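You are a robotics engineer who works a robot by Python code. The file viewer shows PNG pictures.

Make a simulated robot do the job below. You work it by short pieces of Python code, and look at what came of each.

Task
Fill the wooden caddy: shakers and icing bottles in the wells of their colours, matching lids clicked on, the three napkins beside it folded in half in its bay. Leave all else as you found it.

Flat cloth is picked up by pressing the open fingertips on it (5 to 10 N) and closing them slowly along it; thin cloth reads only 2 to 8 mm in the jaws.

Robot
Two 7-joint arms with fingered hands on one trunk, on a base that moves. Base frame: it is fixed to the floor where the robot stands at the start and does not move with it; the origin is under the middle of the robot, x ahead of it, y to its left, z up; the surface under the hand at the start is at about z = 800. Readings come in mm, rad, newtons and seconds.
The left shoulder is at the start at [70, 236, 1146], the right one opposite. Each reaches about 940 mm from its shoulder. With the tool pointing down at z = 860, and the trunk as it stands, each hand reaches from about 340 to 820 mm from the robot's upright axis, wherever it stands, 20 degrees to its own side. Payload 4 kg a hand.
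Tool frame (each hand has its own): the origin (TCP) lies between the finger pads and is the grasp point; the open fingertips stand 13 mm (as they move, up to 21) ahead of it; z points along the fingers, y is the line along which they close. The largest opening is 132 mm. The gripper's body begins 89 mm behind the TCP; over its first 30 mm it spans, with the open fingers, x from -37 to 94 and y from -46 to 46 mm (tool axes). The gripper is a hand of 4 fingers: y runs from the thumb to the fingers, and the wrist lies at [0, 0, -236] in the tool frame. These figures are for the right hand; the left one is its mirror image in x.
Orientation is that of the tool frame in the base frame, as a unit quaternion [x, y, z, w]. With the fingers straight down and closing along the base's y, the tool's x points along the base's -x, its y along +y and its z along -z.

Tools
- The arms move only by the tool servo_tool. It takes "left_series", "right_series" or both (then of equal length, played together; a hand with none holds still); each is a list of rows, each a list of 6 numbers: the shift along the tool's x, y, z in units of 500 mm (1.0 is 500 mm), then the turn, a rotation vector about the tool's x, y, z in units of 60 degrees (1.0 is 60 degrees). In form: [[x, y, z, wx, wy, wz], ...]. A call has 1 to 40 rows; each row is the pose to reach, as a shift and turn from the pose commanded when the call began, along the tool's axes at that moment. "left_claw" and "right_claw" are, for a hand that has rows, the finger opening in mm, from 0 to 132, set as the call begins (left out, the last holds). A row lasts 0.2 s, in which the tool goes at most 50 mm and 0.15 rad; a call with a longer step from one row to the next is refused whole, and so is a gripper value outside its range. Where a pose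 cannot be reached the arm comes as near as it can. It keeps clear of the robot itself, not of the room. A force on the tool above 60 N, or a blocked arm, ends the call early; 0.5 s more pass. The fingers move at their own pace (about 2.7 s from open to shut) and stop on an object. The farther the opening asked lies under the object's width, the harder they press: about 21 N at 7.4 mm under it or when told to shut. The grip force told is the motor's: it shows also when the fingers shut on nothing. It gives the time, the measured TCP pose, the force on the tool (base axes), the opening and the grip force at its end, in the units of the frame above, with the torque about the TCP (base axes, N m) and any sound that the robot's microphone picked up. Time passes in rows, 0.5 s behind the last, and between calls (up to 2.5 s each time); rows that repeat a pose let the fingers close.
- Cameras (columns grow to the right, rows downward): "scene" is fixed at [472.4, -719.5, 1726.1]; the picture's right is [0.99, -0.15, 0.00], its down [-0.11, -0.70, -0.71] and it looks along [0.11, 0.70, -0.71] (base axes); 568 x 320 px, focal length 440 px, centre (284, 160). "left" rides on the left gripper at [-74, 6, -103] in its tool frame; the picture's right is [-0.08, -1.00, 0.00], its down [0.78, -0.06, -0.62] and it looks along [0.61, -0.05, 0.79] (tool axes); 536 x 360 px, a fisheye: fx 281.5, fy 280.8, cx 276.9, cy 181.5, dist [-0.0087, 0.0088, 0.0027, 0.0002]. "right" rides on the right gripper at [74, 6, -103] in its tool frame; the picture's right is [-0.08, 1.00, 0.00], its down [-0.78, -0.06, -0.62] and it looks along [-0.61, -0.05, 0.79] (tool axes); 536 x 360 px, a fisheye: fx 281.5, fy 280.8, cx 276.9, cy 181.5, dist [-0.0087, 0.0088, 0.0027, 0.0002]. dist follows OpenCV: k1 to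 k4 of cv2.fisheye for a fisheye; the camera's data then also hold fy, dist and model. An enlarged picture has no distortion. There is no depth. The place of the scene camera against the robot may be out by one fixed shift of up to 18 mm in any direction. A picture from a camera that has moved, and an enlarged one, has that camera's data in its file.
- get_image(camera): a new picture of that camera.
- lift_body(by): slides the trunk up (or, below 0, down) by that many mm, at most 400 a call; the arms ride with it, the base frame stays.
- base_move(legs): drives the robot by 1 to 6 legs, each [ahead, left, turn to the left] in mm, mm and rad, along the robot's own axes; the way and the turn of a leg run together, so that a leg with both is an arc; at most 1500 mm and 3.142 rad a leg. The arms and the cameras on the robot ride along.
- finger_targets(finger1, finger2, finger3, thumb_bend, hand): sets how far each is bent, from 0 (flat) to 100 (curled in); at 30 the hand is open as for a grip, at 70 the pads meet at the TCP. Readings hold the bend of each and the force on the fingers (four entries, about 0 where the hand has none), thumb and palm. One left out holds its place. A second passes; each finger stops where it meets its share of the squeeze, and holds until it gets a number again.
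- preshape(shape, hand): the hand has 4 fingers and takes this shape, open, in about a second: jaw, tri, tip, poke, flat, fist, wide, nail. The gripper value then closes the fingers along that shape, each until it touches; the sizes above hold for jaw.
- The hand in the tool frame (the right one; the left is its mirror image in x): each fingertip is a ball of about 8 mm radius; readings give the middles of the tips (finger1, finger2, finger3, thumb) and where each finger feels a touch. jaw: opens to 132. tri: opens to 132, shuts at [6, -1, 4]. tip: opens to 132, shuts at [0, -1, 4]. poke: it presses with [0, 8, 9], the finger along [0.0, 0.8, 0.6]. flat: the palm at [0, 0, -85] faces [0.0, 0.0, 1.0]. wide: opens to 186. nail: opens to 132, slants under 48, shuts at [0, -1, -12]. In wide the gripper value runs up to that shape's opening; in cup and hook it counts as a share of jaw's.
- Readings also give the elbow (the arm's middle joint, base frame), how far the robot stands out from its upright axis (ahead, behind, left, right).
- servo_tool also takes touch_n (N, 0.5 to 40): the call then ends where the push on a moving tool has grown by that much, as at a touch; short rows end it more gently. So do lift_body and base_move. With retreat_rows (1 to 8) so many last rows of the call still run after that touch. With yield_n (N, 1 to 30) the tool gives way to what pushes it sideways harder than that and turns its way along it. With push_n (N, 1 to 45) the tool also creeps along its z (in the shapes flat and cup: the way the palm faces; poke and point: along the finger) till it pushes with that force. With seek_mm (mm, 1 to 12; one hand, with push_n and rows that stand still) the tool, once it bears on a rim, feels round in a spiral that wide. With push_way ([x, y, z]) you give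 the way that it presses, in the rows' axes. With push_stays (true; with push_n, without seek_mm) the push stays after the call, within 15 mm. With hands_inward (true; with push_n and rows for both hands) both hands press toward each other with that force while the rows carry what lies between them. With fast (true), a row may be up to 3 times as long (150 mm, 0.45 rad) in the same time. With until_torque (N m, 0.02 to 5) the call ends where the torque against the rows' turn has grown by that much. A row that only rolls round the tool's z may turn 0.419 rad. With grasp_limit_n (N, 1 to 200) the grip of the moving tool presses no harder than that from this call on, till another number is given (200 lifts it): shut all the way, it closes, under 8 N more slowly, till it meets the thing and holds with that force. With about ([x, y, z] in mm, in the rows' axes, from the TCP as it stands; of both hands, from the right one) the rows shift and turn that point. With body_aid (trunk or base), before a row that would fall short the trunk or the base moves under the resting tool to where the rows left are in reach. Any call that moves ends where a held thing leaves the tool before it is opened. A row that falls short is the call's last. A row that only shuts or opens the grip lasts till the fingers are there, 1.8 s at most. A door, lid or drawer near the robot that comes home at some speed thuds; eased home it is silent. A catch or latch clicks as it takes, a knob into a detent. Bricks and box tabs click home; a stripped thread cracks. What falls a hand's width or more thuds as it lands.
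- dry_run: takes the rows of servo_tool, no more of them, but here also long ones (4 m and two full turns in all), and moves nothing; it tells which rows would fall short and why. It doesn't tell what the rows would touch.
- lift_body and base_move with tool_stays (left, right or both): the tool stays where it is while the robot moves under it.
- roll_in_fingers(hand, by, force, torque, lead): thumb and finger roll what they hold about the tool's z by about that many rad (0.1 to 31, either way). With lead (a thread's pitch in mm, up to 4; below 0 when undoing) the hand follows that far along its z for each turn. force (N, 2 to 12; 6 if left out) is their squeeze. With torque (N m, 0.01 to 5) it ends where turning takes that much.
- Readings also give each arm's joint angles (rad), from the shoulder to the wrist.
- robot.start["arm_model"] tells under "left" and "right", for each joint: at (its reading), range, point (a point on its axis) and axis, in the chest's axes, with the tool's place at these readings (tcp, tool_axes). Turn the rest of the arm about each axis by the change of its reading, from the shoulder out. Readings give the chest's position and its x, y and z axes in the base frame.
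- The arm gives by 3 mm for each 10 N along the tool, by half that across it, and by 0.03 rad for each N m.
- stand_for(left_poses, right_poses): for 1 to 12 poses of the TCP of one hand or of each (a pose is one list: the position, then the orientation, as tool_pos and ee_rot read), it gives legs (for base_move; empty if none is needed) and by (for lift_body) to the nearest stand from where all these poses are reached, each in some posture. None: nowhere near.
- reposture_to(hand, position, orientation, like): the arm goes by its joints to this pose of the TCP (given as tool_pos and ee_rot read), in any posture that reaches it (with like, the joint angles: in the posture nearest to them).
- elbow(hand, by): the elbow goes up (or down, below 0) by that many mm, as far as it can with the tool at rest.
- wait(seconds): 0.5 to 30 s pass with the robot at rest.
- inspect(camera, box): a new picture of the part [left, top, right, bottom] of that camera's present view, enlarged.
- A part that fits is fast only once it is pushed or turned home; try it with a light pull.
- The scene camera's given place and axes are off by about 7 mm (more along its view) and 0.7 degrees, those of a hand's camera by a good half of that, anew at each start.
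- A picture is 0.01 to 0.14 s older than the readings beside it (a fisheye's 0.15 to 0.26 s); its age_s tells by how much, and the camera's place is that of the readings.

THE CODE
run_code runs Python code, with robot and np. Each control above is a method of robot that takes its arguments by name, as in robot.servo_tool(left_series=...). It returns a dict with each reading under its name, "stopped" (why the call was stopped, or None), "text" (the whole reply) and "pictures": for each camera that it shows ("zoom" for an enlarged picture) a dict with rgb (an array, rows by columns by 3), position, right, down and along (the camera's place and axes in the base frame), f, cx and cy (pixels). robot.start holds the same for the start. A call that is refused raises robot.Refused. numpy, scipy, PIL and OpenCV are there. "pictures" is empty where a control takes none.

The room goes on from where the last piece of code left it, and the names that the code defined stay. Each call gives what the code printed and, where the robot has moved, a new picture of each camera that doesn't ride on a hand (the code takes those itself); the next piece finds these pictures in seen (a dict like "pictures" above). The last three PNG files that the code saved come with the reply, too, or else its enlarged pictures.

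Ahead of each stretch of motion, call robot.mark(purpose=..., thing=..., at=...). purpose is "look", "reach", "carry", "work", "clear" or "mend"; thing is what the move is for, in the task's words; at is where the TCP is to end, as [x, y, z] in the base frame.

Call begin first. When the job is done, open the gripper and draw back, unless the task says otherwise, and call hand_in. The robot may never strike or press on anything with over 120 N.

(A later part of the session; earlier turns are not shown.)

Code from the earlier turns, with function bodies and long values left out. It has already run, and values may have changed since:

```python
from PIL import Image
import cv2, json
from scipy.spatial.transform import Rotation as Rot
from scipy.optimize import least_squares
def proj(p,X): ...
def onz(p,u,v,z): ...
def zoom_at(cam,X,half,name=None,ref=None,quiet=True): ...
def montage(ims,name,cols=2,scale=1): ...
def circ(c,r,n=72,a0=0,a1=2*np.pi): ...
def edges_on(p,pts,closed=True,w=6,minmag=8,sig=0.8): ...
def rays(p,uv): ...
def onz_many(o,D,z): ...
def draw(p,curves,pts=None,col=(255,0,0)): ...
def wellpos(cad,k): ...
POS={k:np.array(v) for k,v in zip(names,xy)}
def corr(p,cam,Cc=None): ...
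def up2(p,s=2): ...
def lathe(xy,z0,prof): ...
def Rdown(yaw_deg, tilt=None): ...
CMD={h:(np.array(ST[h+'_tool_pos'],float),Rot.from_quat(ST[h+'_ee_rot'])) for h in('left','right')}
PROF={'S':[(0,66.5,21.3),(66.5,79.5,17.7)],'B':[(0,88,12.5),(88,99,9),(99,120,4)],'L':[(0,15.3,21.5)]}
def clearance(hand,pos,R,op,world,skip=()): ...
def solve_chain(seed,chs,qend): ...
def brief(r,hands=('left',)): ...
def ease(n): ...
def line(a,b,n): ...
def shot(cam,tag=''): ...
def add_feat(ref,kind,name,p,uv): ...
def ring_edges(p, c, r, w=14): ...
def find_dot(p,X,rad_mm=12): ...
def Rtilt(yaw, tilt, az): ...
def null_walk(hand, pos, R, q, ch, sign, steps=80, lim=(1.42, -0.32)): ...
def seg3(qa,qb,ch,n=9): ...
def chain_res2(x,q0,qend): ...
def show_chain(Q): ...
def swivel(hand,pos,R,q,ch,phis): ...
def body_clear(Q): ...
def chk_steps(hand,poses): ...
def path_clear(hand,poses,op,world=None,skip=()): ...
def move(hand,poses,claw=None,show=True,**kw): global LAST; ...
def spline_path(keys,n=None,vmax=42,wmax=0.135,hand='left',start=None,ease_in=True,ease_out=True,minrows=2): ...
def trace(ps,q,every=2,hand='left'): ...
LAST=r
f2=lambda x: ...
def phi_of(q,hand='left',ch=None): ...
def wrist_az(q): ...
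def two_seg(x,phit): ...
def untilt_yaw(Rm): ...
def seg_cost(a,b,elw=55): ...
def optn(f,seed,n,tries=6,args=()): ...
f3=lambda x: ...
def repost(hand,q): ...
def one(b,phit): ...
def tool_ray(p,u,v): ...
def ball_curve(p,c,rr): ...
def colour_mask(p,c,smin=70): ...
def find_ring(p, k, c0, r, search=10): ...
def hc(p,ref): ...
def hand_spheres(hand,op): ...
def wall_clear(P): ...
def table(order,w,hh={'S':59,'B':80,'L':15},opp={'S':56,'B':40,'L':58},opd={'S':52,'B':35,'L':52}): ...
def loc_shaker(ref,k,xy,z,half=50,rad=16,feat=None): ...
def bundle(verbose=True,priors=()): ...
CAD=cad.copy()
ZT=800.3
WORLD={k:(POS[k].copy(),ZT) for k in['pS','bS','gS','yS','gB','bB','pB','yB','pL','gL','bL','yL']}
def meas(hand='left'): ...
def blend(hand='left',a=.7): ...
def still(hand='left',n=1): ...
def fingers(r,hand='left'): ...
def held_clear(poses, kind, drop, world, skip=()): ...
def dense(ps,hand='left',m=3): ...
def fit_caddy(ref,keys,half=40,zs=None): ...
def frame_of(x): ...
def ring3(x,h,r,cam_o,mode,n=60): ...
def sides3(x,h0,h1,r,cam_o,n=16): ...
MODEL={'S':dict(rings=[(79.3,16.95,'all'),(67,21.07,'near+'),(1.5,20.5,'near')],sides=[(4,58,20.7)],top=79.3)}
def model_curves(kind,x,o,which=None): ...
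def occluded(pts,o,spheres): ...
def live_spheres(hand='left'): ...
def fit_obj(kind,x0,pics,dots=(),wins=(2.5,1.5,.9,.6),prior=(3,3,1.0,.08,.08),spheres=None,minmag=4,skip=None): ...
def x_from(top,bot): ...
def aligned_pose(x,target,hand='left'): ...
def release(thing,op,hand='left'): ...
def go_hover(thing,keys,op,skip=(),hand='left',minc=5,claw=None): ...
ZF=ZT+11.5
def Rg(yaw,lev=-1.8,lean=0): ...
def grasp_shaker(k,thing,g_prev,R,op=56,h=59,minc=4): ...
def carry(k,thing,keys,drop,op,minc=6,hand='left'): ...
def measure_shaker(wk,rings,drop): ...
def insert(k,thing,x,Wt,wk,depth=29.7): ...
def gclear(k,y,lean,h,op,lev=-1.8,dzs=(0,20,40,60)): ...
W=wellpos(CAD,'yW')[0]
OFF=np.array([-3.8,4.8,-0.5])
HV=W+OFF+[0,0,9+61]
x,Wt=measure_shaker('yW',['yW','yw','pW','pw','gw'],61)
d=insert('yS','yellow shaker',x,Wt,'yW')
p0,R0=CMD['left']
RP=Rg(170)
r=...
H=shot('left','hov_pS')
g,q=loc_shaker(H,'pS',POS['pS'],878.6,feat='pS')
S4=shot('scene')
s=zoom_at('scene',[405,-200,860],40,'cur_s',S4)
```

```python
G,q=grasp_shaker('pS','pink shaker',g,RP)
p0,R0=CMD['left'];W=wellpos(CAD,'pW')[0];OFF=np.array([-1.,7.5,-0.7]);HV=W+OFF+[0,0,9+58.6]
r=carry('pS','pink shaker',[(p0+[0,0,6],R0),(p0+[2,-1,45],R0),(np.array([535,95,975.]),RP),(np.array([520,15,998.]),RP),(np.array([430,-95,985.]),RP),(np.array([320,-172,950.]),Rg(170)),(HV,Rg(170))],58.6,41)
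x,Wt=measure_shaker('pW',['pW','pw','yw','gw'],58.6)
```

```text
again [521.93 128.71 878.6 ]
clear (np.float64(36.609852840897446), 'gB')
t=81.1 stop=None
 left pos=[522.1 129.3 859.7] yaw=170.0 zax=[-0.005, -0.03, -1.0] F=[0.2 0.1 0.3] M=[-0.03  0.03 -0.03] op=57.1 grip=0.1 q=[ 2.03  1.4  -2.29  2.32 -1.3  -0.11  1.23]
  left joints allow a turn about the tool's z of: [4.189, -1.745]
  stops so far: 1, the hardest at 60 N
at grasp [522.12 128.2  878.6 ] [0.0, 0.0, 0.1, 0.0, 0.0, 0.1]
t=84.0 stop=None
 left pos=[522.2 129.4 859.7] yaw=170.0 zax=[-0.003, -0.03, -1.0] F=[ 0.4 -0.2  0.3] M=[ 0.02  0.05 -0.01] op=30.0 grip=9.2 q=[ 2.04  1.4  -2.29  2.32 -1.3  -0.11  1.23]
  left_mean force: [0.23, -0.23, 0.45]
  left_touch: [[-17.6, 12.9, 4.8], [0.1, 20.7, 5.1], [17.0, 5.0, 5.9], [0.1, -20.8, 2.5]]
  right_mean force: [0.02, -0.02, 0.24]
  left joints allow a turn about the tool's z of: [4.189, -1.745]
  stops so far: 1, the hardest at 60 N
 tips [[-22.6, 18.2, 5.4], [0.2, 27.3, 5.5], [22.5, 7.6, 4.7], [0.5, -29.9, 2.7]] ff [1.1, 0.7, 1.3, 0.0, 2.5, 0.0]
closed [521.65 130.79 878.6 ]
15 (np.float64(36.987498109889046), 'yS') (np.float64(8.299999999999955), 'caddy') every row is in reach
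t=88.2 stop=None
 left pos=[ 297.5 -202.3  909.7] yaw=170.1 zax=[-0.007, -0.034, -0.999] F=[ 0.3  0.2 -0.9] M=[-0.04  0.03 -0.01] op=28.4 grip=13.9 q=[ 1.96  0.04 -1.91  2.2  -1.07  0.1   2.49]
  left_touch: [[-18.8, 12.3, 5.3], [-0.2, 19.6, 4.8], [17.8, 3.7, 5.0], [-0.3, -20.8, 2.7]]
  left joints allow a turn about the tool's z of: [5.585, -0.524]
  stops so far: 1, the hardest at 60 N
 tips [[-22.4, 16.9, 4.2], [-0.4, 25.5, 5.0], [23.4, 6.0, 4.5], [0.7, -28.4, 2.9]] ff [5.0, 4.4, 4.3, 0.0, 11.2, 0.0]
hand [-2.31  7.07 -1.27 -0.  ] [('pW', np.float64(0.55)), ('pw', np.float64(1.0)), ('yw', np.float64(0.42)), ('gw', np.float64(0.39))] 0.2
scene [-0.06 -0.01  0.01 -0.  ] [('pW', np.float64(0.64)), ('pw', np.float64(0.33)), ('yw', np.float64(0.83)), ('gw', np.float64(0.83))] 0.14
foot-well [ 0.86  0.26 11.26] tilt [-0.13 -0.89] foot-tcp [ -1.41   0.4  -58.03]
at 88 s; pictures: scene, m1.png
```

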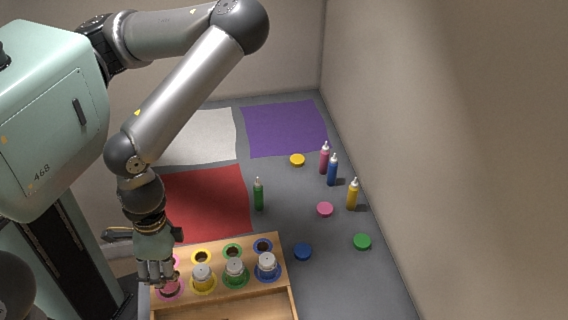

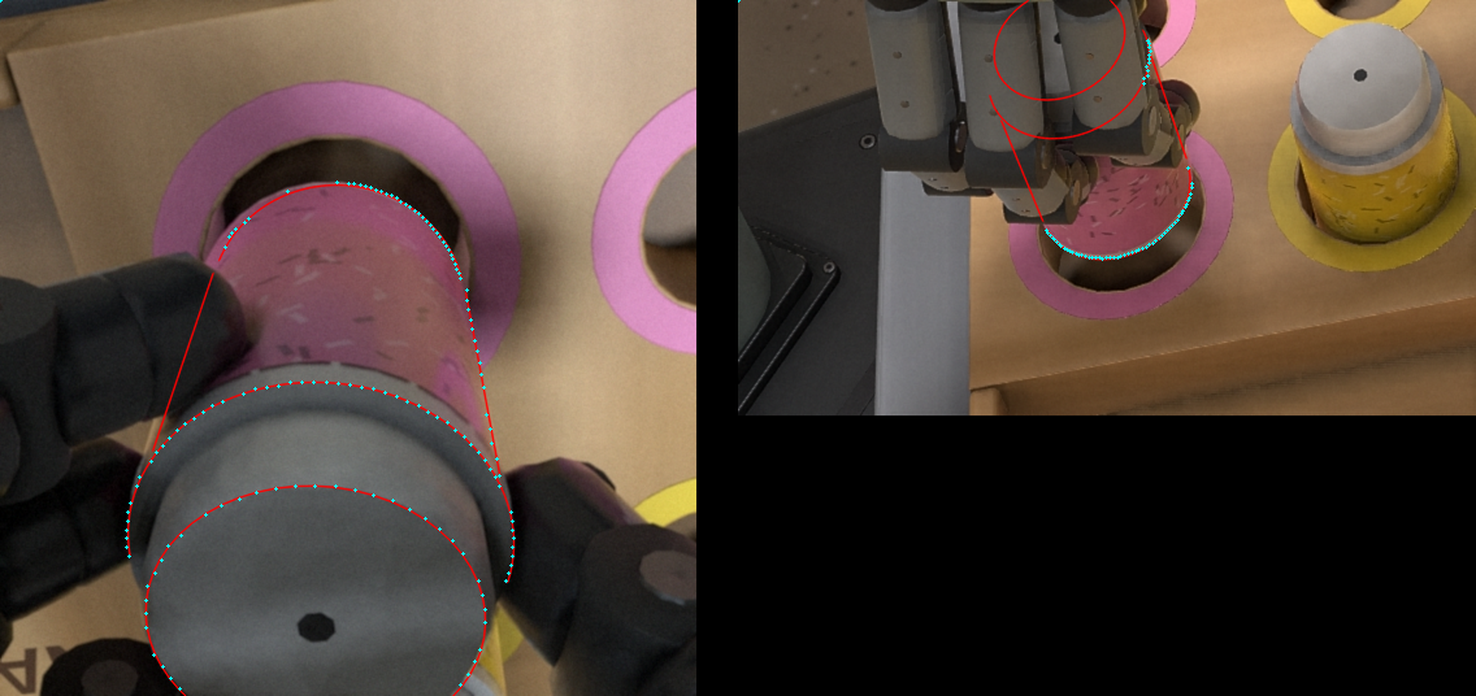

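```python
d=insert('pS','pink shaker',x,Wt,'pW')
yw=list(range(105,226,15));print('\t',' '.join('%4d'%y for y in yw));Wsave=dict(WORLD)
for k in('bB','gB','yB','pB'):
    for lean in((0,8,14) if k in('bB','yB') else(0,)):
        print(k,lean,'\t',' '.join('%4d'%gclear(k,y,lean,74,40,-2.5)[0] for y in yw))
    c=wellpos(CAD,k[0]+'w')[0][:2]
    for lean in((0,8,14) if k in('yB',) else(0,)):
        print(' drop',lean,' '.join('%4d'%min(clearance('left',np.array([*c,ZF+74+dz])-Rg(y,-2.5,lean).apply([0,0,5]),Rg(y,-2.5,lean),35,WORLD,(k,))[0] for dz in(0,20,40)) for y in yw))
    WORLD[k]=(c,ZF)
WORLD.update(Wsave)
```

```text
t=90.9 stop=stopped in row 8 (left hand): the force on the tool changed by as much as was asked; the commanded pose now lies on the row's line, as far along as the tool got
 left pos=[ 297.5 -202.6  869.3] yaw=170.1 zax=[-0.017, -0.033, -0.999] F=[ 0.  -0.1  0.3] M=[ 0.01 -0.02 -0.01] op=28.4 grip=13.9 q=[ 1.87  0.01 -1.98  2.16 -1.04  0.01  2.45]
  left_touch: [[-18.8, 13.8, 5.6], [-0.1, 20.8, 5.3], [18.1, 5.3, 4.7], [-0.3, -19.4, 3.1]]
  left joints allow a turn about the tool's z of: [5.411, -0.524]
  stops so far: 1, the hardest at 60 N
  stopped in row 8 (left hand): the force on the tool changed by as much as was asked; the commanded pose now lies on the row's line, as far along as the tool got
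foot below rim 29.10889157145084
	  105  120  135  150  165  180  195  210  225
bB 0 	   12   17   20   11    2   -5  -11   -5    2
bB 8 	   13   20   18    9    0   -7  -10   -3    4
bB 14 	   15   23   16    7   -2  -11   -8   -2    5
 drop 0   15    9    4    2    5    8    8    3    2
gB 0 	   97   86   78   74   75   78   74   75   80
 drop 0    2    9    4    2    5    8    8    3    2
yB 0 	  -15  -10   -1   -1   -4   -5   -2    0   -8
yB 8 	  -13   -6    3   14   13   13   15    7   -1
yB 14 	  -12   -4    7   21   26   27   20   12    3
 drop 0    2    9    4    2    5    8    8    3    2
 drop 8    8   10    5    4    6    8    7    1    0
 drop 14   12   11    7    5    8    8    6    0   -2
pB 0 	   22   27   36   36   33   32   35   37   29
 drop 0    2    9    4    2    5    8    8    3    2
at 91 s; pictures: scene
```

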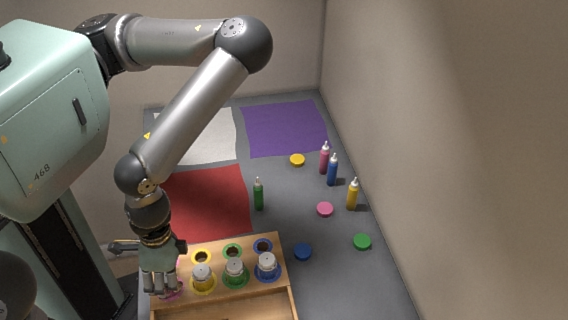

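```python
release('pink shaker',54)
p0,R0=CMD['left'];RB=Rg(127,-2.5)
r=go_hover('blue icing bottle',[(p0+[0,0,45],R0),(np.array([420,-130,965.]),Rg(160)),(np.array([600,0,975.]),Rg(135,-2.5)),(np.array([705,68,965.]),RB),(np.array([*POS['bB'],945.]),RB)],54,skip=('pS',),claw=54)
H=shot('left','hov_bB');q=hc(zoom_at('left',[*POS['bB'],890],55,None,H),H)
BO=[(0,12.5),(82.5,12.5),(88.5,9),(97,9),(118.6,2.2)]
montage([H,draw(q,lathe(POS['bB'],ZT-.7,BO)),q],'m1.png',cols=3)
```

```text
open 55.1 [0.0, 0.0, 0.1, 0.1, 0.0, 0.1]
16 clear (np.float64(21.55840892152503), 'wall') every row is in reach
t=96.8 stop=None
 left pos=[721.7  78.  943.2] yaw=127.1 zax=[-0.038, -0.028, -0.999] F=[-0.1  0.2  0.5] M=[-0.03  0.01 -0.01] op=54.1 grip=0.0 q=[ 2.14  0.93 -2.38  1.56 -1.23  0.38  0.17]
  left joints allow a turn about the tool's z of: [3.142, -2.793]
  stops so far: 1, the hardest at 60 N
at 97 s; pictures: scene, m1.png
```

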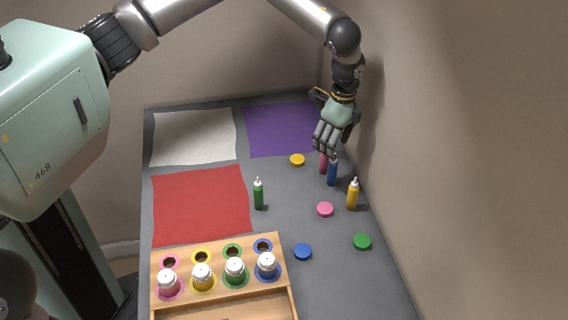

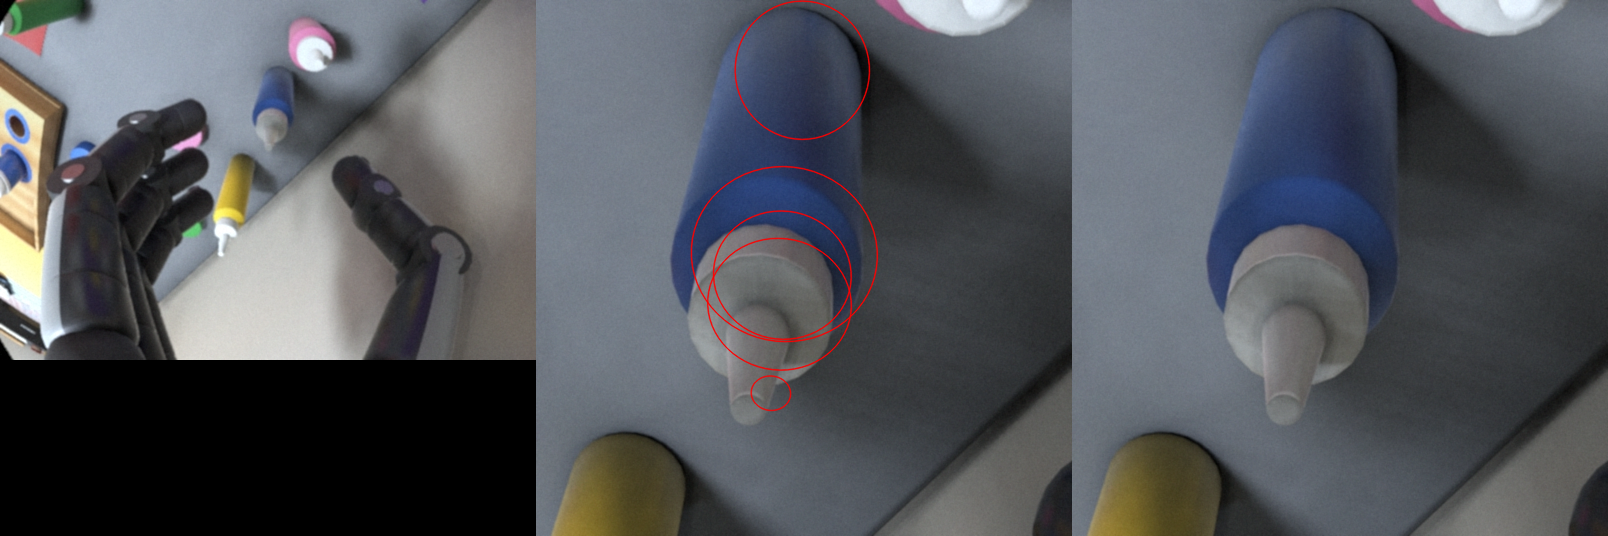

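```python
Z0=ZT-.7
tip=onz(q,212,410,Z0+119.3);print(tip)
def fit_h(p,xy,h,r,mode,w=8):
    x=np.array([*xy,Z0,0,0])
    for ww in(w,4,3):
        e=edges_on(p,ring3(x,h,r,p['position'],mode),closed=False,w=ww,minmag=2.5);D=rays(p,e)
        f=lambda v:np.linalg.norm(onz_many(p['position'],D,Z0+v[0])[:,:2]-xy,axis=1)-v[1]
        s=least_squares(f,[h,r],loss='cauchy',f_scale=.2);h,r=s.x
    return round(h,2),round(r,2),round(np.median(np.abs(s.fun)),2),len(e)
for h,r,m in[(96.5,9,'all'),(88.5,9,'near'),(82.5,12.5,'near+'),(1,12.3,'near'),(119,2.1,'all')]: print(h,r,fit_h(q,tip[:2],h,r,m))
Image.fromarray(draw(up2(q),lathe(tip[:2],Z0,[(1,12.3),(82.5,12.5),(88.5,9),(96.5,9),(119.3,2.1)]))).save('m1.png')
```

```text
[721.49  74.52 918.9 ]
96.5 9 (np.float64(98.03), np.float64(8.99), np.float64(0.1), 47)
88.5 9 (np.float64(88.81), np.float64(9.06), np.float64(0.08), 60)
82.5 12.5 (np.float64(82.43), np.float64(12.93), np.float64(0.09), 51)
1 12.3 (np.float64(-0.02), np.float64(13.41), np.float64(0.11), 47)
119 2.1 (np.float64(119.3), np.float64(1.97), np.float64(0.02), 54)
at 97 s; pictures: m1.png
```

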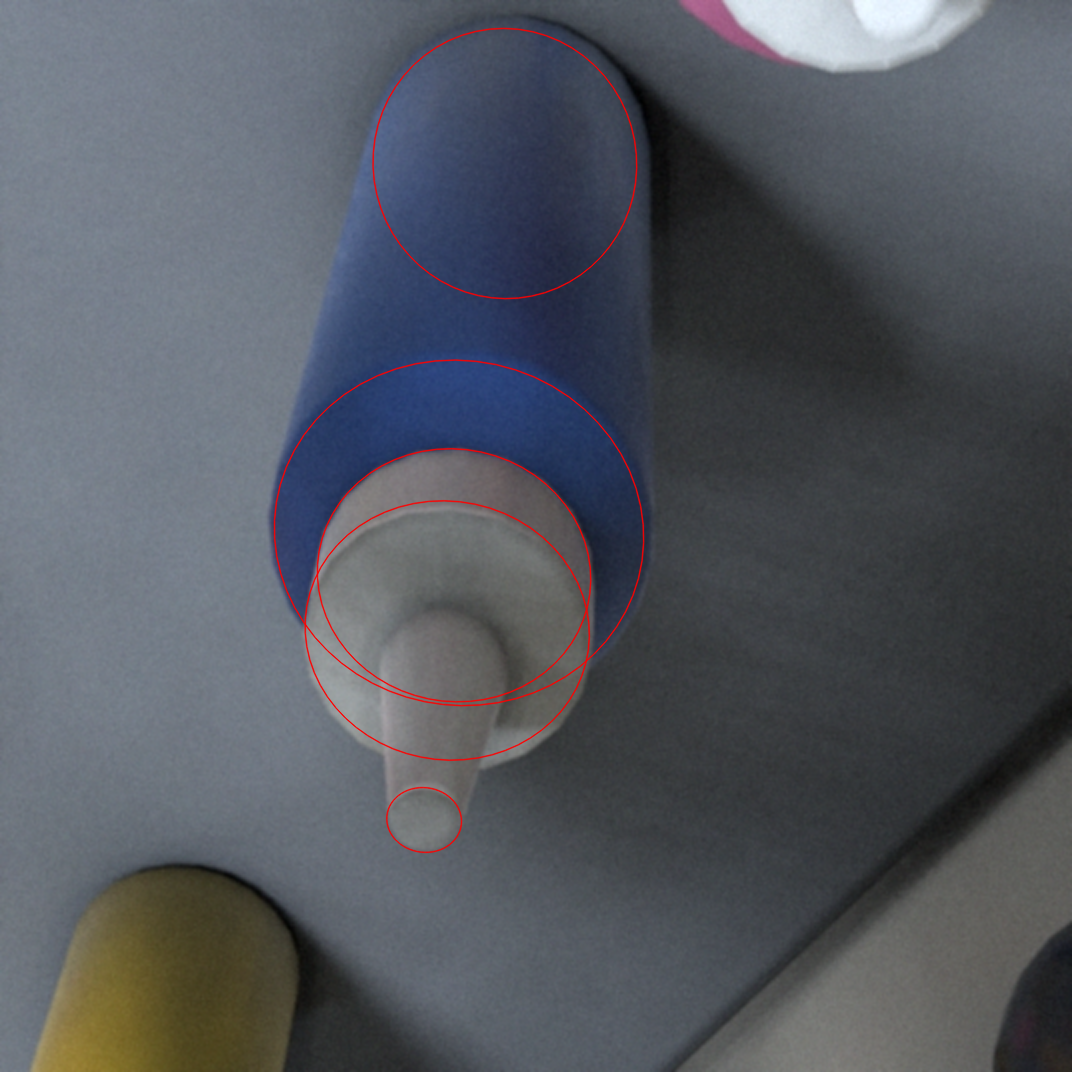

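```python
MODEL['B']=dict(rings=[(119.3,1.97,'all'),(98,9,'all'),(88.8,9.05,'near'),(82.4,12.9,'near+'),(0.5,12.9,'near')],sides=[(3,78,12.9)],top=119.3)
PROF['B']=[(0,88,13),(88,99,9),(99,120,4)]
def hull_mask(p,x,circles,shape):
    b,R=frame_of(x);P=np.vstack([b+(circ([0,0,h],r,24))@R.T for h,r in circles])
    m=np.zeros(shape,np.uint8);cv2.fillConvexPoly(m,cv2.convexHull(np.round((proj(p,P)-.5)*8).astype(np.int32)),1,8,3);return m
def coarse(p,k,xy0,z0,rng_=8):
    m=colour_mask(p,k[0]).astype(np.float32)
    def sc(xy):
        x=np.array([*xy,z0,0,0])
        if k[1]=='B': M=hull_mask(p,x,[(0,12.9),(82.4,12.9)],m.shape)&(1-hull_mask(p,x,[(88.8,9),(98,9),(119,2)],m.shape))
        else: M=hull_mask(p,x,[(0,21.4),(15,21.4)],m.shape)
        return (M*(2*m-1)).sum()
    best=np.array(xy0,float)
    for step,n in((2,rng_//2),(.5,3)):
        c=[best+np.array([i,j])*step for i in range(-n,n+1) for j in range(-n,n+1)];best=max(c,key=sc)
    return best
def loc_bottle(ref,k,xy0,half=60,use_coarse=True,spheres=None):
    q=hc(zoom_at('left',[*xy0[:2],885],half,None,ref),ref);xy=coarse(q,k,xy0[:2],Z0) if use_coarse else np.array(xy0[:2])
    x,ims=fit_obj('B',[*xy,Z0,0,0],[q],wins=(1.5,1.,.6),prior=(3,3,.3,.004,.004) if use_coarse else(3,3,.3,.02,.02),minmag=2.,spheres=live_spheres())
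    b,R=frame_of(x);return b+R[:,2]*76,x,ims[0]
def grasp_bottle(k,thing,g_prev,R,op=40,h=76,minc=4):
    H=shot('left');g,x,im=loc_bottle(H,k,g_prev);print('again',g);assert np.linalg.norm(g[:2]-g_prev[:2])<1.2
    GP=np.array([g[0],g[1],ZT+h])-R.apply([0,0,5]);ps=spline_path([(GP+[0,0,44],R),(GP,R)],vmax=20)
    off=g[:2]-POS[k];w={kk:((c+off,z) if z<805 else (c,z)) for kk,(c,z) in WORLD.items()}
    c=path_clear('left',dense(ps),op,w,skip=(k,));print('clear',c);assert c[0]>minc
    robot.mark(purpose='reach',thing=thing,at=[float(v) for v in GP])
    r=move('left',ps,claw=op);blend('left',1.)
    G=shot('left');g2,x,im2=loc_bottle(G,k,g,half=110,use_coarse=False);tp,Rt=meas();print('at grasp',g2,'in tool',Rt.inv().apply(g2-tp),r['left_finger forces'])
    assert r['stopped'] is None and np.linalg.norm(g2[:2]-g[:2])<3
    r=move('left',still(n=6),claw=14,grasp_limit_n=12);fingers(r);blend('left',1.)
    G=shot('left');g3,x,im3=loc_bottle(G,k,g2,half=110,use_coarse=False);print('closed',g3,np.degrees(x[3:]))
    montage([im,im2,im3,G],'m1.png')
    return g3
g,x,im=loc_bottle(H,'bB',POS['bB']);print(g)
g3=grasp_bottle('bB','blue icing bottle',g,RB)
```

```text
[721.51  74.65 875.28]
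again [721.51  74.61 875.23]
clear (np.float64(21.97348710390554), 'wall')
t=98.2 stop=None
 left pos=[721.6  75.8 881.2] yaw=127.1 zax=[-0.034, -0.028, -0.999] F=[0.1 0.  0.6] M=[-0.01  0.04  0.  ] op=39.6 grip=0.1 q=[ 1.94  0.95 -2.26  1.52 -1.19  0.27  0.15]
  left joints allow a turn about the tool's z of: [3.142, -2.967]
  stops so far: 1, the hardest at 60 N
at grasp [722.38  74.5  875.62] in tool [ 1.5  -0.08  5.58] [0.1, 0.0, 0.0, 0.0, 0.0, 0.0]
t=100.2 stop=None
 left pos=[721.6  75.5 881.3] yaw=127.1 zax=[-0.034, -0.028, -0.999] F=[0.1 0.1 0.2] M=[-0.04  0.04 -0.01] op=19.5 grip=12.1 q=[ 1.94  0.95 -2.26  1.53 -1.19  0.27  0.15]
  left_mean force: [0.17, 0.22, 0.42]
  left_touch: [None, [0.7, 16.7, 4.4], None, [-0.3, -8.7, 2.8]]
  right_mean force: [0.18, 0.15, -0.02]
  left joints allow a turn about the tool's z of: [3.142, -2.967]
  stops so far: 1, the hardest at 60 N
 tips [[-22.9, 11.1, 3.0], [0.2, 22.0, 6.1], [22.4, 11.0, 3.2], [0.2, -16.7, 2.4]] ff [0.1, 6.5, 0.0, 0.0, 6.5, 0.1]
closed [722.19  74.51 875.44] [ 0.31 -0.08]
at 100 s; pictures: scene, m1.png
```

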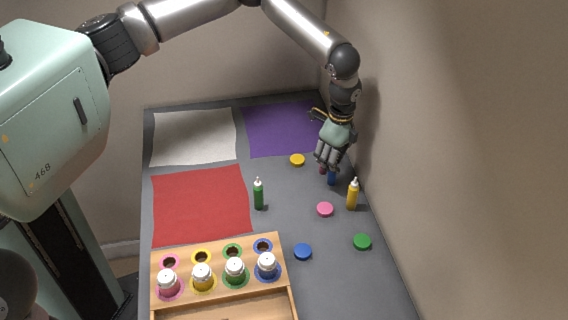

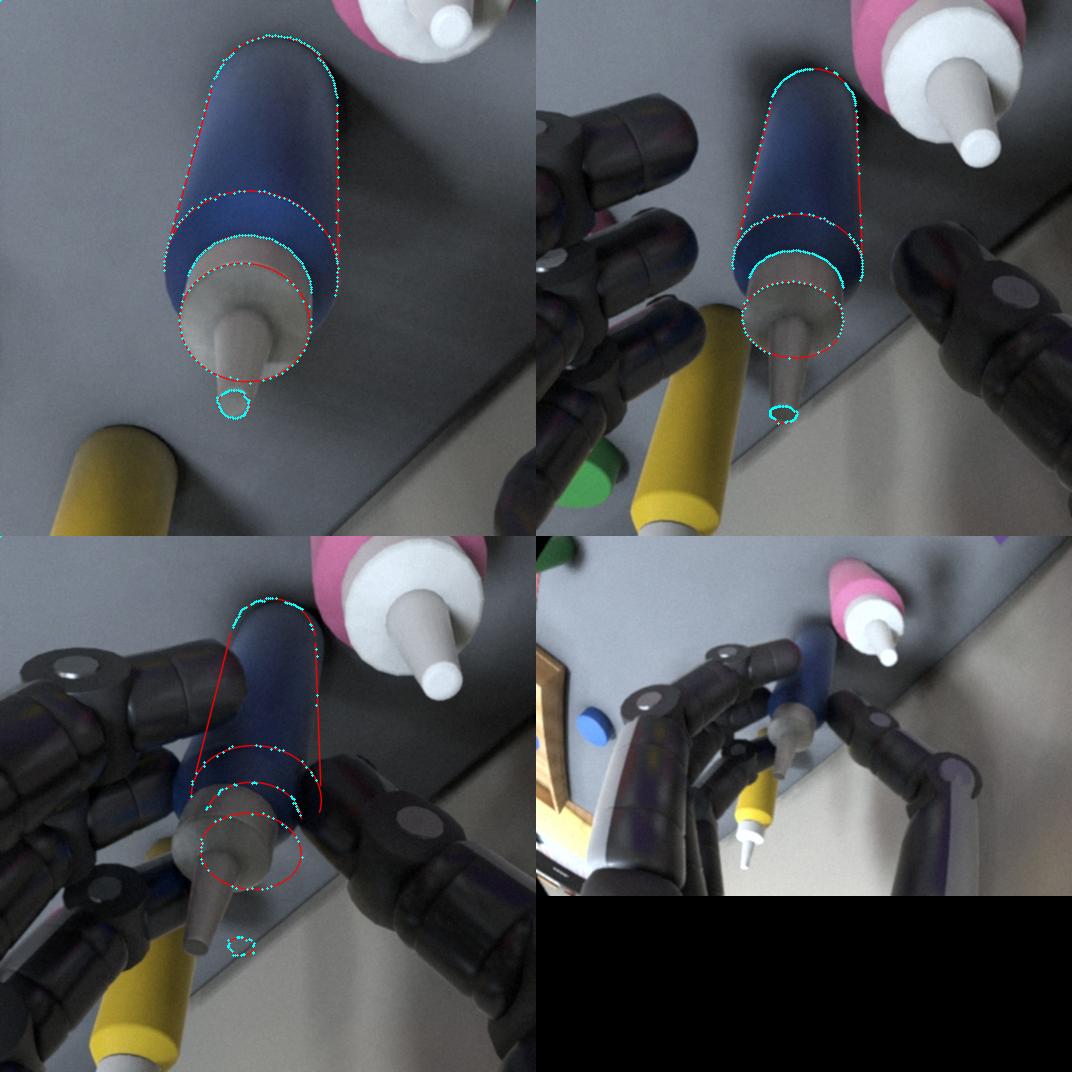

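```python
def held_guess(h):
    tp,Rt=meas();T=np.array(LAST['left_fingertips']);a,b=T[1],T[3];d=(a-b)/np.linalg.norm(a-b)
    c=(a-8*d+b+9*d)/2;ax=np.array([0,d[2],-d[1]]);ax[0]=0   # up along the thing, tool axes
    return tp+Rt.apply(c),Rt.apply(ax)
def measure_bottle(k,wk,rings,h=76,tool_x=None):
    W=wellpos(CAD,wk)[0];V=shot('left');S=shot('scene')
    dh,info,sd=fit_caddy(V,rings);print('hand',dh,info,round(sd,2))
    ds,info,sd=fit_caddy(S,rings);print('scene',ds,info,round(sd,2))
    tp,Rt=meas();q=hc(zoom_at('left',tp+[0,0,-8],115,None,V),V)
    s=corr(zoom_at('scene',W+[0,0,25],27,None,S),'scene');s['position']=s['position']+dh[:3]-ds[:3]
    SP=live_spheres();x0=tool_x
    x,ims=fit_obj('B',x0,[q,s],wins=(2.,1.5,1.,.7,.5),prior=(3,3,1.5,.08,.08),minmag=2.0,spheres=SP)
    Wt=W+dh[:3];print('foot-well',x[:3]-Wt,'tilt',np.degrees(x[3:]),'foot-tcp',x[:3]-tp)
    montage(ims,'m1.png',scale=1.3);return x,Wt
def to_tool(x):
    tp,Rt=meas();b,R=frame_of(x);return Rt.inv().apply(b-tp),Rt.inv().apply(R[:,2])
def from_tool(ba):
    tp,Rt=meas();b=tp+Rt.apply(ba[0]);return x_from(b+Rt.apply(ba[1]),b)
def fit_held_bottle(h=76):
    G=shot('left');c,ax=held_guess(h);q=hc(zoom_at('left',c,110,None,G),G);best=None
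    tp,Rt=meas();ex=Rt.apply([1,0,0]);axw=ax-ex*(ax@ex)+ex*0;axw=axw+ex*(ex[2])  # hang it plumb about the pinch
    x0=x_from(c+axw*10,c-axw/np.linalg.norm(axw)*h)
    x,ims=fit_obj('B',x0,[q],wins=(2.5,2.,1.5,1.,.6),prior=(4,4,1.,.06,.06),minmag=2.,spheres=live_spheres())
    return x,ims[0]
x,im=fit_held_bottle();print(x[:3],np.degrees(x[3:]));BT=to_tool(x);print(BT)
Image.fromarray(im).save('m2.png')
```

```text
[724.71  76.21 800.87] [ 2.91 -3.88]
(array([ 1.18, -6.43, 80.23]), array([ 0.  ,  0.13, -0.99]))
at 100 s; pictures: m2.png
```

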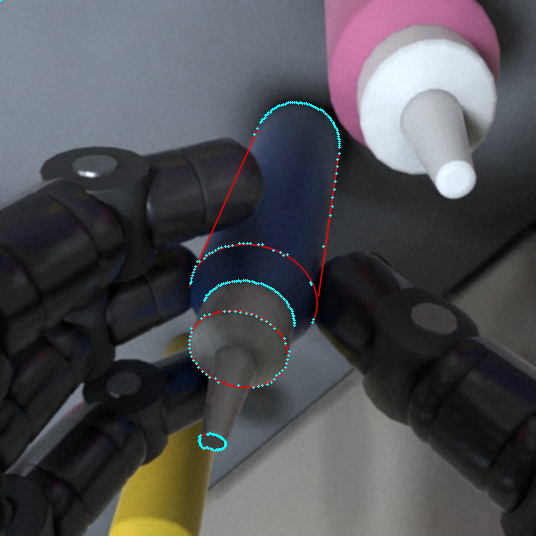

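```python
def upright_R(BT,yaw,lean=0):
    R=Rdown(yaw);a=R.apply(BT[1]);ax=np.cross(a,[0,0,1.]);ang=np.arctan2(np.linalg.norm(ax),a[2])
    return Rot.from_rotvec(ax/np.linalg.norm(ax)*ang)*R
def drop_pose(BT,foot,yaw):
    R=upright_R(BT,yaw);return np.asarray(foot)-R.apply(BT[0]),R
def drop_clear(k,BT,wk,yaw,op=36):
    c=wellpos(CAD,wk)[0];return min((clearance('left',*drop_pose(BT,[c[0],c[1],ZF+dz],yaw),op,WORLD,(k,)) for dz in(0,20,40)),key=lambda t:t[0])
print([(y,round(drop_clear('bB',BT,'bw',y)[0])) for y in range(90,211,15)])
p0,R0=CMD['left'];W=wellpos(CAD,'bw')[0];OFF=np.array([-3.,1.,-0.6]);HV=drop_pose(BT,W+OFF+[0,0,9],118)
r=carry('bB','blue icing bottle',[(p0+[0,0,8],R0),(p0+[-3,-3,45],R0),(np.array([655,10,952.]),Rg(123,-6)),(np.array([560,-85,950.]),HV[1]),HV],80,26)
x,Wt=measure_bottle('bB','bw',['bw','gw','yw','pw'],tool_x=from_tool(BT))
```

```text
[(90, 25), (105, 18), (120, 12), (135, 8), (150, 8), (165, 11), (180, 14), (195, 14), (210, 8)]
10 (np.float64(22.479001060899463), 'wall') (np.float64(8.78700248568839), 'caddy') every row is in reach
t=103.4 stop=None
 left pos=[ 509.3 -125.8  930.2] yaw=118.0 zax=[-0.111, -0.057, -0.992] F=[0.2 0.  0. ] M=[ 0.01  0.04 -0.01] op=17.8 grip=11.2 q=[ 1.92  0.64 -1.98  2.   -1.19  0.26  0.8 ]
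  left_touch: [None, [0.5, 15.9, 5.2], None, [-0.1, -9.5, 3.7]]
  left joints allow a turn about the tool's z of: [3.84, -2.269]
  stops so far: 1, the hardest at 60 N
 tips [[-22.9, 11.1, 3.0], [0.2, 22.0, 6.1], [22.4, 11.0, 3.2], [0.7, -16.8, 2.3]] ff [0.0, 7.1, 0.0, 0.1, 7.1, 0.0]
hand [-3.47  2.32  0.09 -0.  ] [('bw', np.float64(0.68)), ('gw', np.float64(1.0)), ('yw', np.float64(0.88)), ('pw', np.float64(0.71))] 0.13
scene [-0.04 -0.02 -0.07 -0.  ] [('bw', np.float64(0.62)), ('gw', np.float64(0.83)), ('yw', np.float64(0.82)), ('pw', np.float64(0.84))] 0.12
foot-well [-1.07 -1.27  7.9 ] tilt [-0.44  1.18] foot-tcp [ -4.32  -3.09 -80.54]
at 103 s; pictures: scene, m1.png
```

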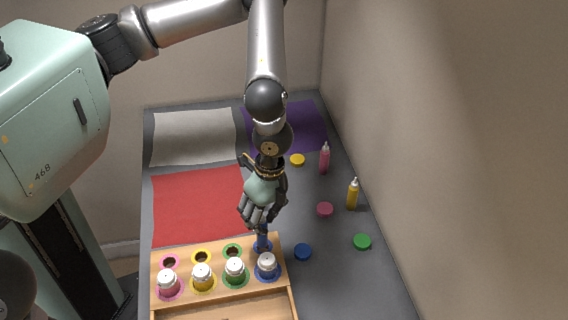

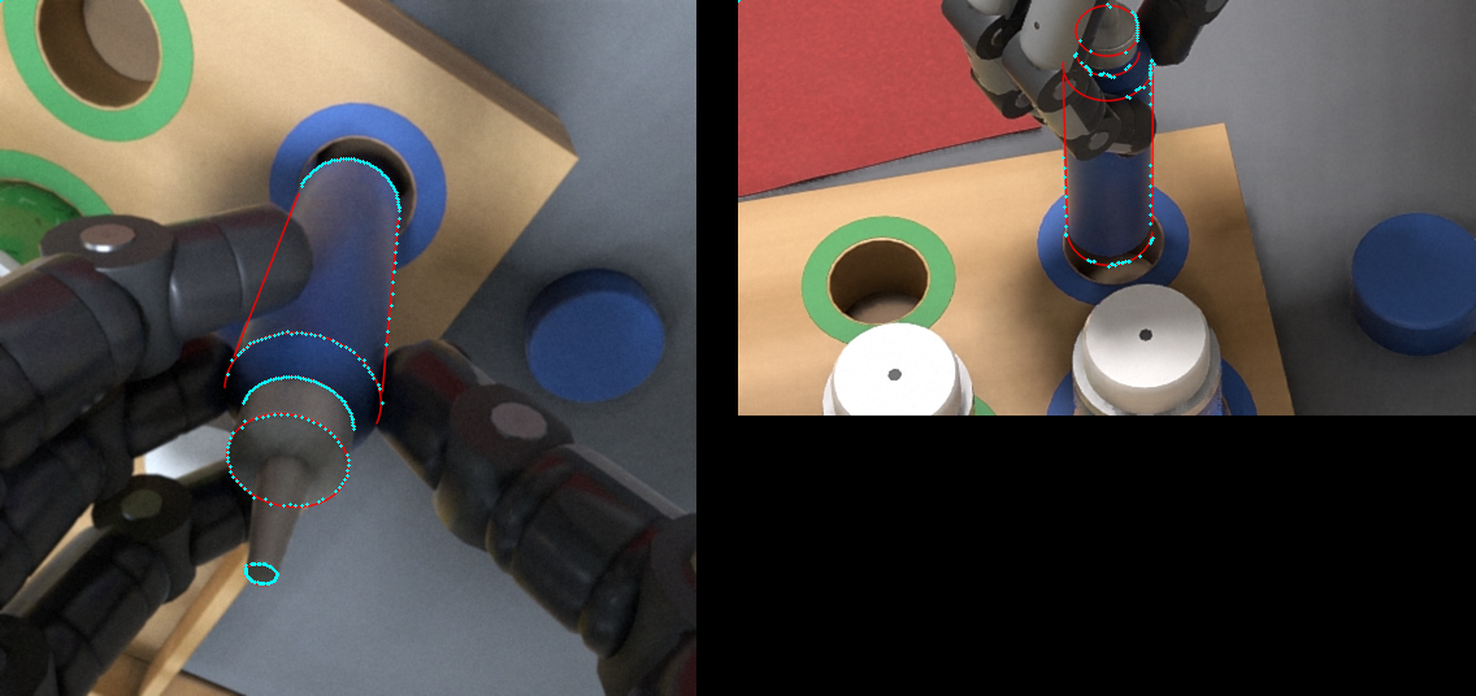

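```python
def insert(k,thing,x,Wt,wk,depth=29.5,tn=5):
    A=aligned_pose(x,Wt+[0,0,5])
    ps=[A]+[(A[0]+[0,0,-d],A[1]) for d in(3,9,18,27,32,35,38)]
    robot.mark(purpose='carry',thing=thing,at=[float(v) for v in A[0]+[0,0,-5-depth]])
    r=move('left',ps,touch_n=tn);d=A[0][2]-r['left_tool_pos'][2]-5;print('foot below rim',d)
    if d>depth-3: WORLD[k]=(wellpos(CAD,wk)[0][:2],ZF)
    return d
d=insert('bB','blue icing bottle',x,Wt,'bw',tn=3.5)
assert d>27
V=shot('left')
release('blue icing bottle',38)
p0,R0=CMD['left'];RB=Rg(160,-6.5);zt=R0.apply([0,0,-1]);up=(zt+[0,0,1])/2
r=go_hover('green icing bottle',[(p0+up*62,R0),(np.array([512,-50,968.]),Rg(140,-6.5)),(np.array([*POS['gB'],946.])+[0,4,0],RB)],38,skip=('bB',))
H=shot('left','hov_gB');g,x,im=loc_bottle(H,'gB',POS['gB']);print(g,POS['gB'])
S4=shot('scene');s=zoom_at('scene',[480,-160,870],35,'cur_s',S4)
montage([H,s,im,V],'m1.png')
```

```text
t=106.0 stop=stopped in row 8 (left hand): the force on the tool changed by as much as was asked; the commanded pose now lies on the row's line, as far along as the tool got
 left pos=[ 508.6 -125.8  893. ] yaw=118.0 zax=[-0.094, -0.051, -0.994] F=[ 0.3  0.  -0.2] M=[ 0.    0.07 -0.01] op=17.5 grip=8.7 q=[ 1.85  0.61 -2.02  1.99 -1.14  0.17  0.8 ]
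  left_touch: [None, [1.3, 15.3, 4.3], None, [-0.1, -10.6, 4.1]]
  left joints allow a turn about the tool's z of: [3.84, -2.269]
  stops so far: 1, the hardest at 60 N
  stopped in row 8 (left hand): the force on the tool changed by as much as was asked; the commanded pose now lies on the row's line, as far along as the tool got
foot below rim 29.397197341851324
open 37.0 [0.0, 0.0, 0.0, 0.0, 0.0, 0.0]
9 clear (np.float64(19.719610117289566), 'gB') every row is in reach
t=110.0 stop=None
 left pos=[515.3  24.5 946.1] yaw=159.8 zax=[-0.044, -0.108, -0.993] F=[ 0.  -0.4  0. ] M=[0.05 0.   0.01] op=37.3 grip=0.0 q=[ 2.09  1.14 -2.08  2.33 -1.29  0.16  1.35]
  left joints allow a turn about the tool's z of: [4.363, -1.571]
  stops so far: 1, the hardest at 60 N
[513.03  20.43 875.79] [514.7   19.51]
at 110 s; pictures: scene, m1.png
```

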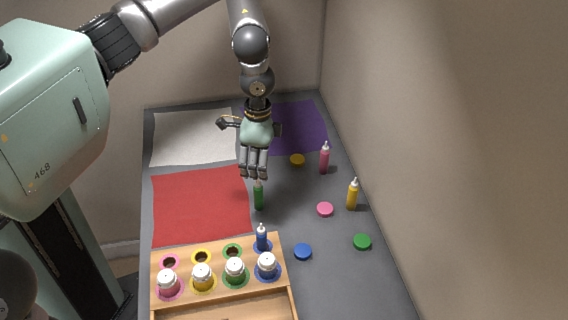

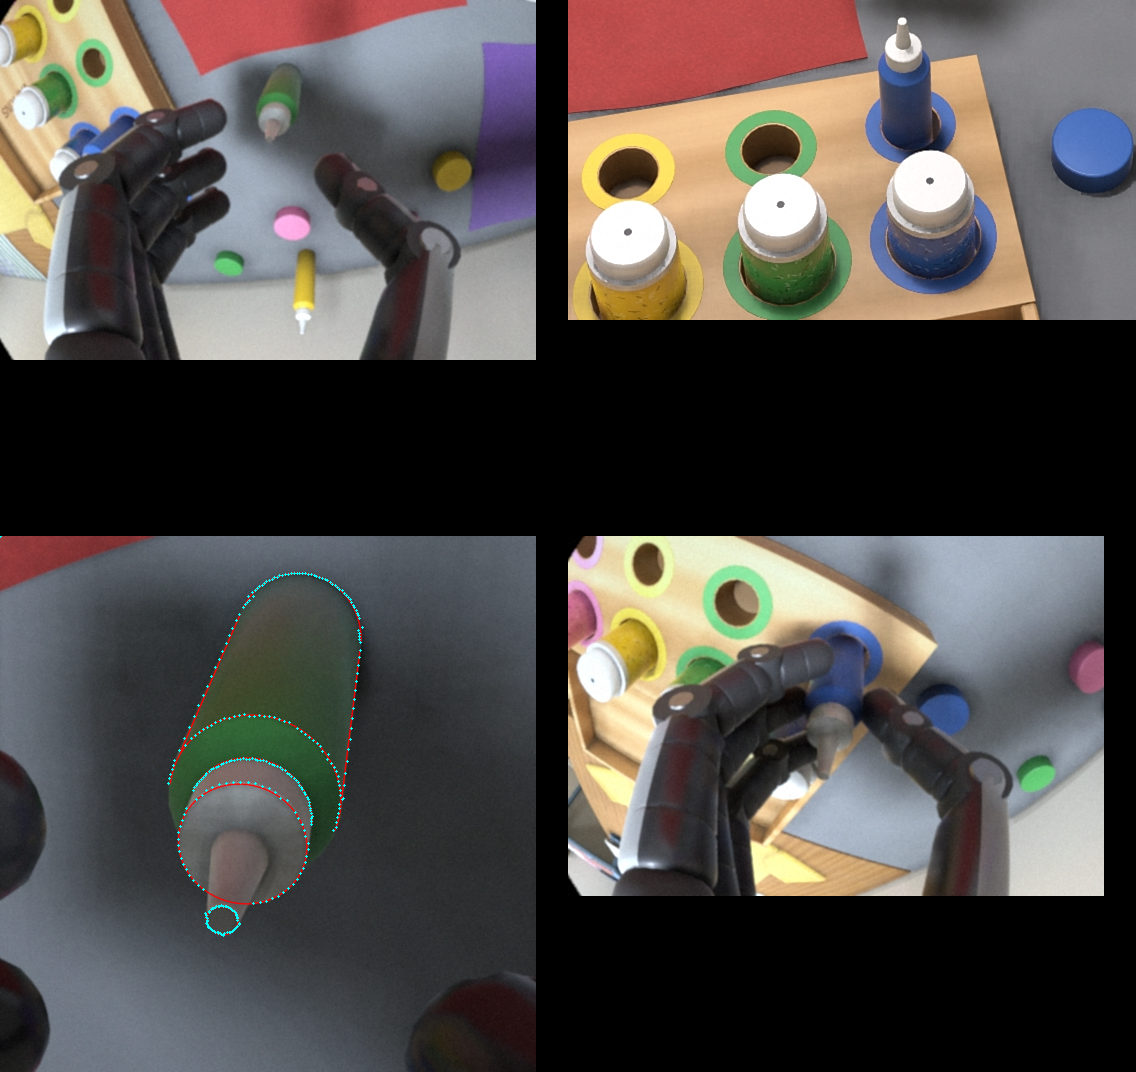

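```python
def grasp_bottle(k,thing,g_prev,R,op=42,h=76,minc=4,yo=2.5):
    H=shot('left');g,x,im=loc_bottle(H,k,g_prev);print('again',g);assert np.linalg.norm(g[:2]-g_prev[:2])<1.2
    GP=np.array([g[0],g[1],ZT+h])-R.apply([-.7,yo,5]);ps=spline_path([(GP+[0,0,44],R),(GP,R)],vmax=20)
    off=g[:2]-POS[k];w={kk:((c+off,z) if z<805 else (c,z)) for kk,(c,z) in WORLD.items()}
    c=path_clear('left',dense(ps),op,w,skip=(k,));print('clear',c);assert c[0]>minc
    robot.mark(purpose='reach',thing=thing,at=[float(v) for v in GP])
    r=move('left',ps,claw=op);blend('left',1.)
    G=shot('left');g2,x,im2=loc_bottle(G,k,g,half=110,use_coarse=False);tp,Rt=meas();t=Rt.inv().apply(g2-tp);print('at grasp',g2,'in tool',t,r['left_finger forces'])
    assert r['stopped'] is None and np.linalg.norm(g2[:2]-g[:2])<3 and abs(t[0])<3
    r=move('left',still(n=6),claw=14,grasp_limit_n=12);fingers(r);blend('left',1.)
    x,im3=fit_held_bottle(h);BT=to_tool(x);print('closed',x[:3],np.degrees(x[3:]),BT)
    montage([im2,im3],'m2.png')
    return BT
BT=grasp_bottle('gB','green icing bottle',g,RB)
print([(y,round(drop_clear('gB',BT,'gw',y)[0])) for y in range(105,211,15)])
p0,R0=CMD['left'];W=wellpos(CAD,'gw')[0];OFF=np.array([-3.,3.5,-0.3]);HV=drop_pose(BT,W+OFF+[0,0,9],183)
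r=carry('gB','green icing bottle',[(p0+[0,0,8],R0),(p0+[-4,-6,42],R0),(np.array([470,-45,945.]),Rg(172,-6.5)),(HV[0]+[2,18,10],HV[1]),HV],80,26)
x,Wt=measure_bottle('gB','gw',['gw','yw','pw'],tool_x=from_tool(BT))
```

```text
again [512.99  20.35 875.72]
clear (np.float64(81.85752001470499), 'bB')
t=111.6 stop=None
 left pos=[515.7  23.1 881. ] yaw=159.8 zax=[-0.036, -0.099, -0.994] F=[ 0.  -0.1 -0.2] M=[0.03 0.01 0.01] op=41.2 grip=0.0 q=[ 1.96  1.1  -2.17  2.29 -1.16 -0.01  1.3 ]
  left joints allow a turn about the tool's z of: [4.363, -1.571]
  stops so far: 1, the hardest at 60 N
at grasp [513.24  19.53 875.63] in tool [-1.07  3.61  5.78] [0.1, 0.0, 0.1, 0.0, 0.1, 0.0]
t=114.5 stop=None
 left pos=[514.1  22.3 881.3] yaw=159.8 zax=[-0.036, -0.099, -0.994] F=[-0.2  0.  -0.2] M=[ 0.   -0.03  0.01] op=17.2 grip=10.0 q=[ 1.95  1.1  -2.17  2.29 -1.16 -0.01  1.31]
  left_mean force: [-0.04, -0.05, -0.14]
  left_touch: [None, [0.9, 15.7, 5.3], None, [0.0, -10.0, 4.1]]
  right_mean force: [-0.05, -0.06, -0.01]
  left joints allow a turn about the tool's z of: [4.363, -1.571]
  stops so far: 1, the hardest at 60 N
 tips [[-21.9, 9.8, 3.0], [-0.5, 21.3, 5.8], [22.7, 11.8, 3.0], [0.2, -17.4, 3.1]] ff [0.0, 6.8, 0.0, 0.1, 6.7, 0.0]
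closed [511.71  20.07 801.04] [ 0.81 -0.08] (array([-1.52, -5.56, 80.12]), array([ 0.  ,  0.12, -0.99]))
[(105, -2), (120, 10), (135, 6), (150, 7), (165, 11), (180, 14), (195, 13), (210, 8)]
7 (np.float64(34.209895684065486), 'bB') (np.float64(8.913700579150714), 'caddy') every row is in reach
t=117.1 stop=None
 left pos=[ 436.7 -126.4  931. ] yaw=-177.1 zax=[0.011, -0.123, -0.992] F=[ 0.  -0.2 -0.9] M=[0.02 0.   0.01] op=15.8 grip=5.7 q=[ 1.95  0.58 -1.95  2.3  -1.15  0.04  2.27]
  left_touch: [None, [0.7, 15.0, 5.2], None, [0.1, -11.0, 4.7]]
  left joints allow a turn about the tool's z of: [5.236, -0.698]
  stops so far: 1, the hardest at 60 N
 tips [[-23.5, 12.2, 4.7], [-0.5, 21.3, 5.8], [23.1, 12.6, 3.6], [-0.2, -17.2, 3.9]] ff [0.0, 5.1, 0.0, 0.1, 5.2, 0.0]
hand [-4.4   3.86 -0.52 -0.  ] [('gw', np.float64(0.72)), ('yw', np.float64(0.52))] 0.07
scene [-0.05  0.02 -0.1  -0.  ] [('gw', np.float64(0.55)), ('yw', np.float64(0.82)), ('pw', np.float64(0.84))] 0.1
foot-well [ 3.36 -0.45 11.9 ] tilt [-1.38 -1.83] foot-tcp [ -0.23  -4.57 -77.94]
at 117 s; pictures: scene, m2.png, m1.png
```

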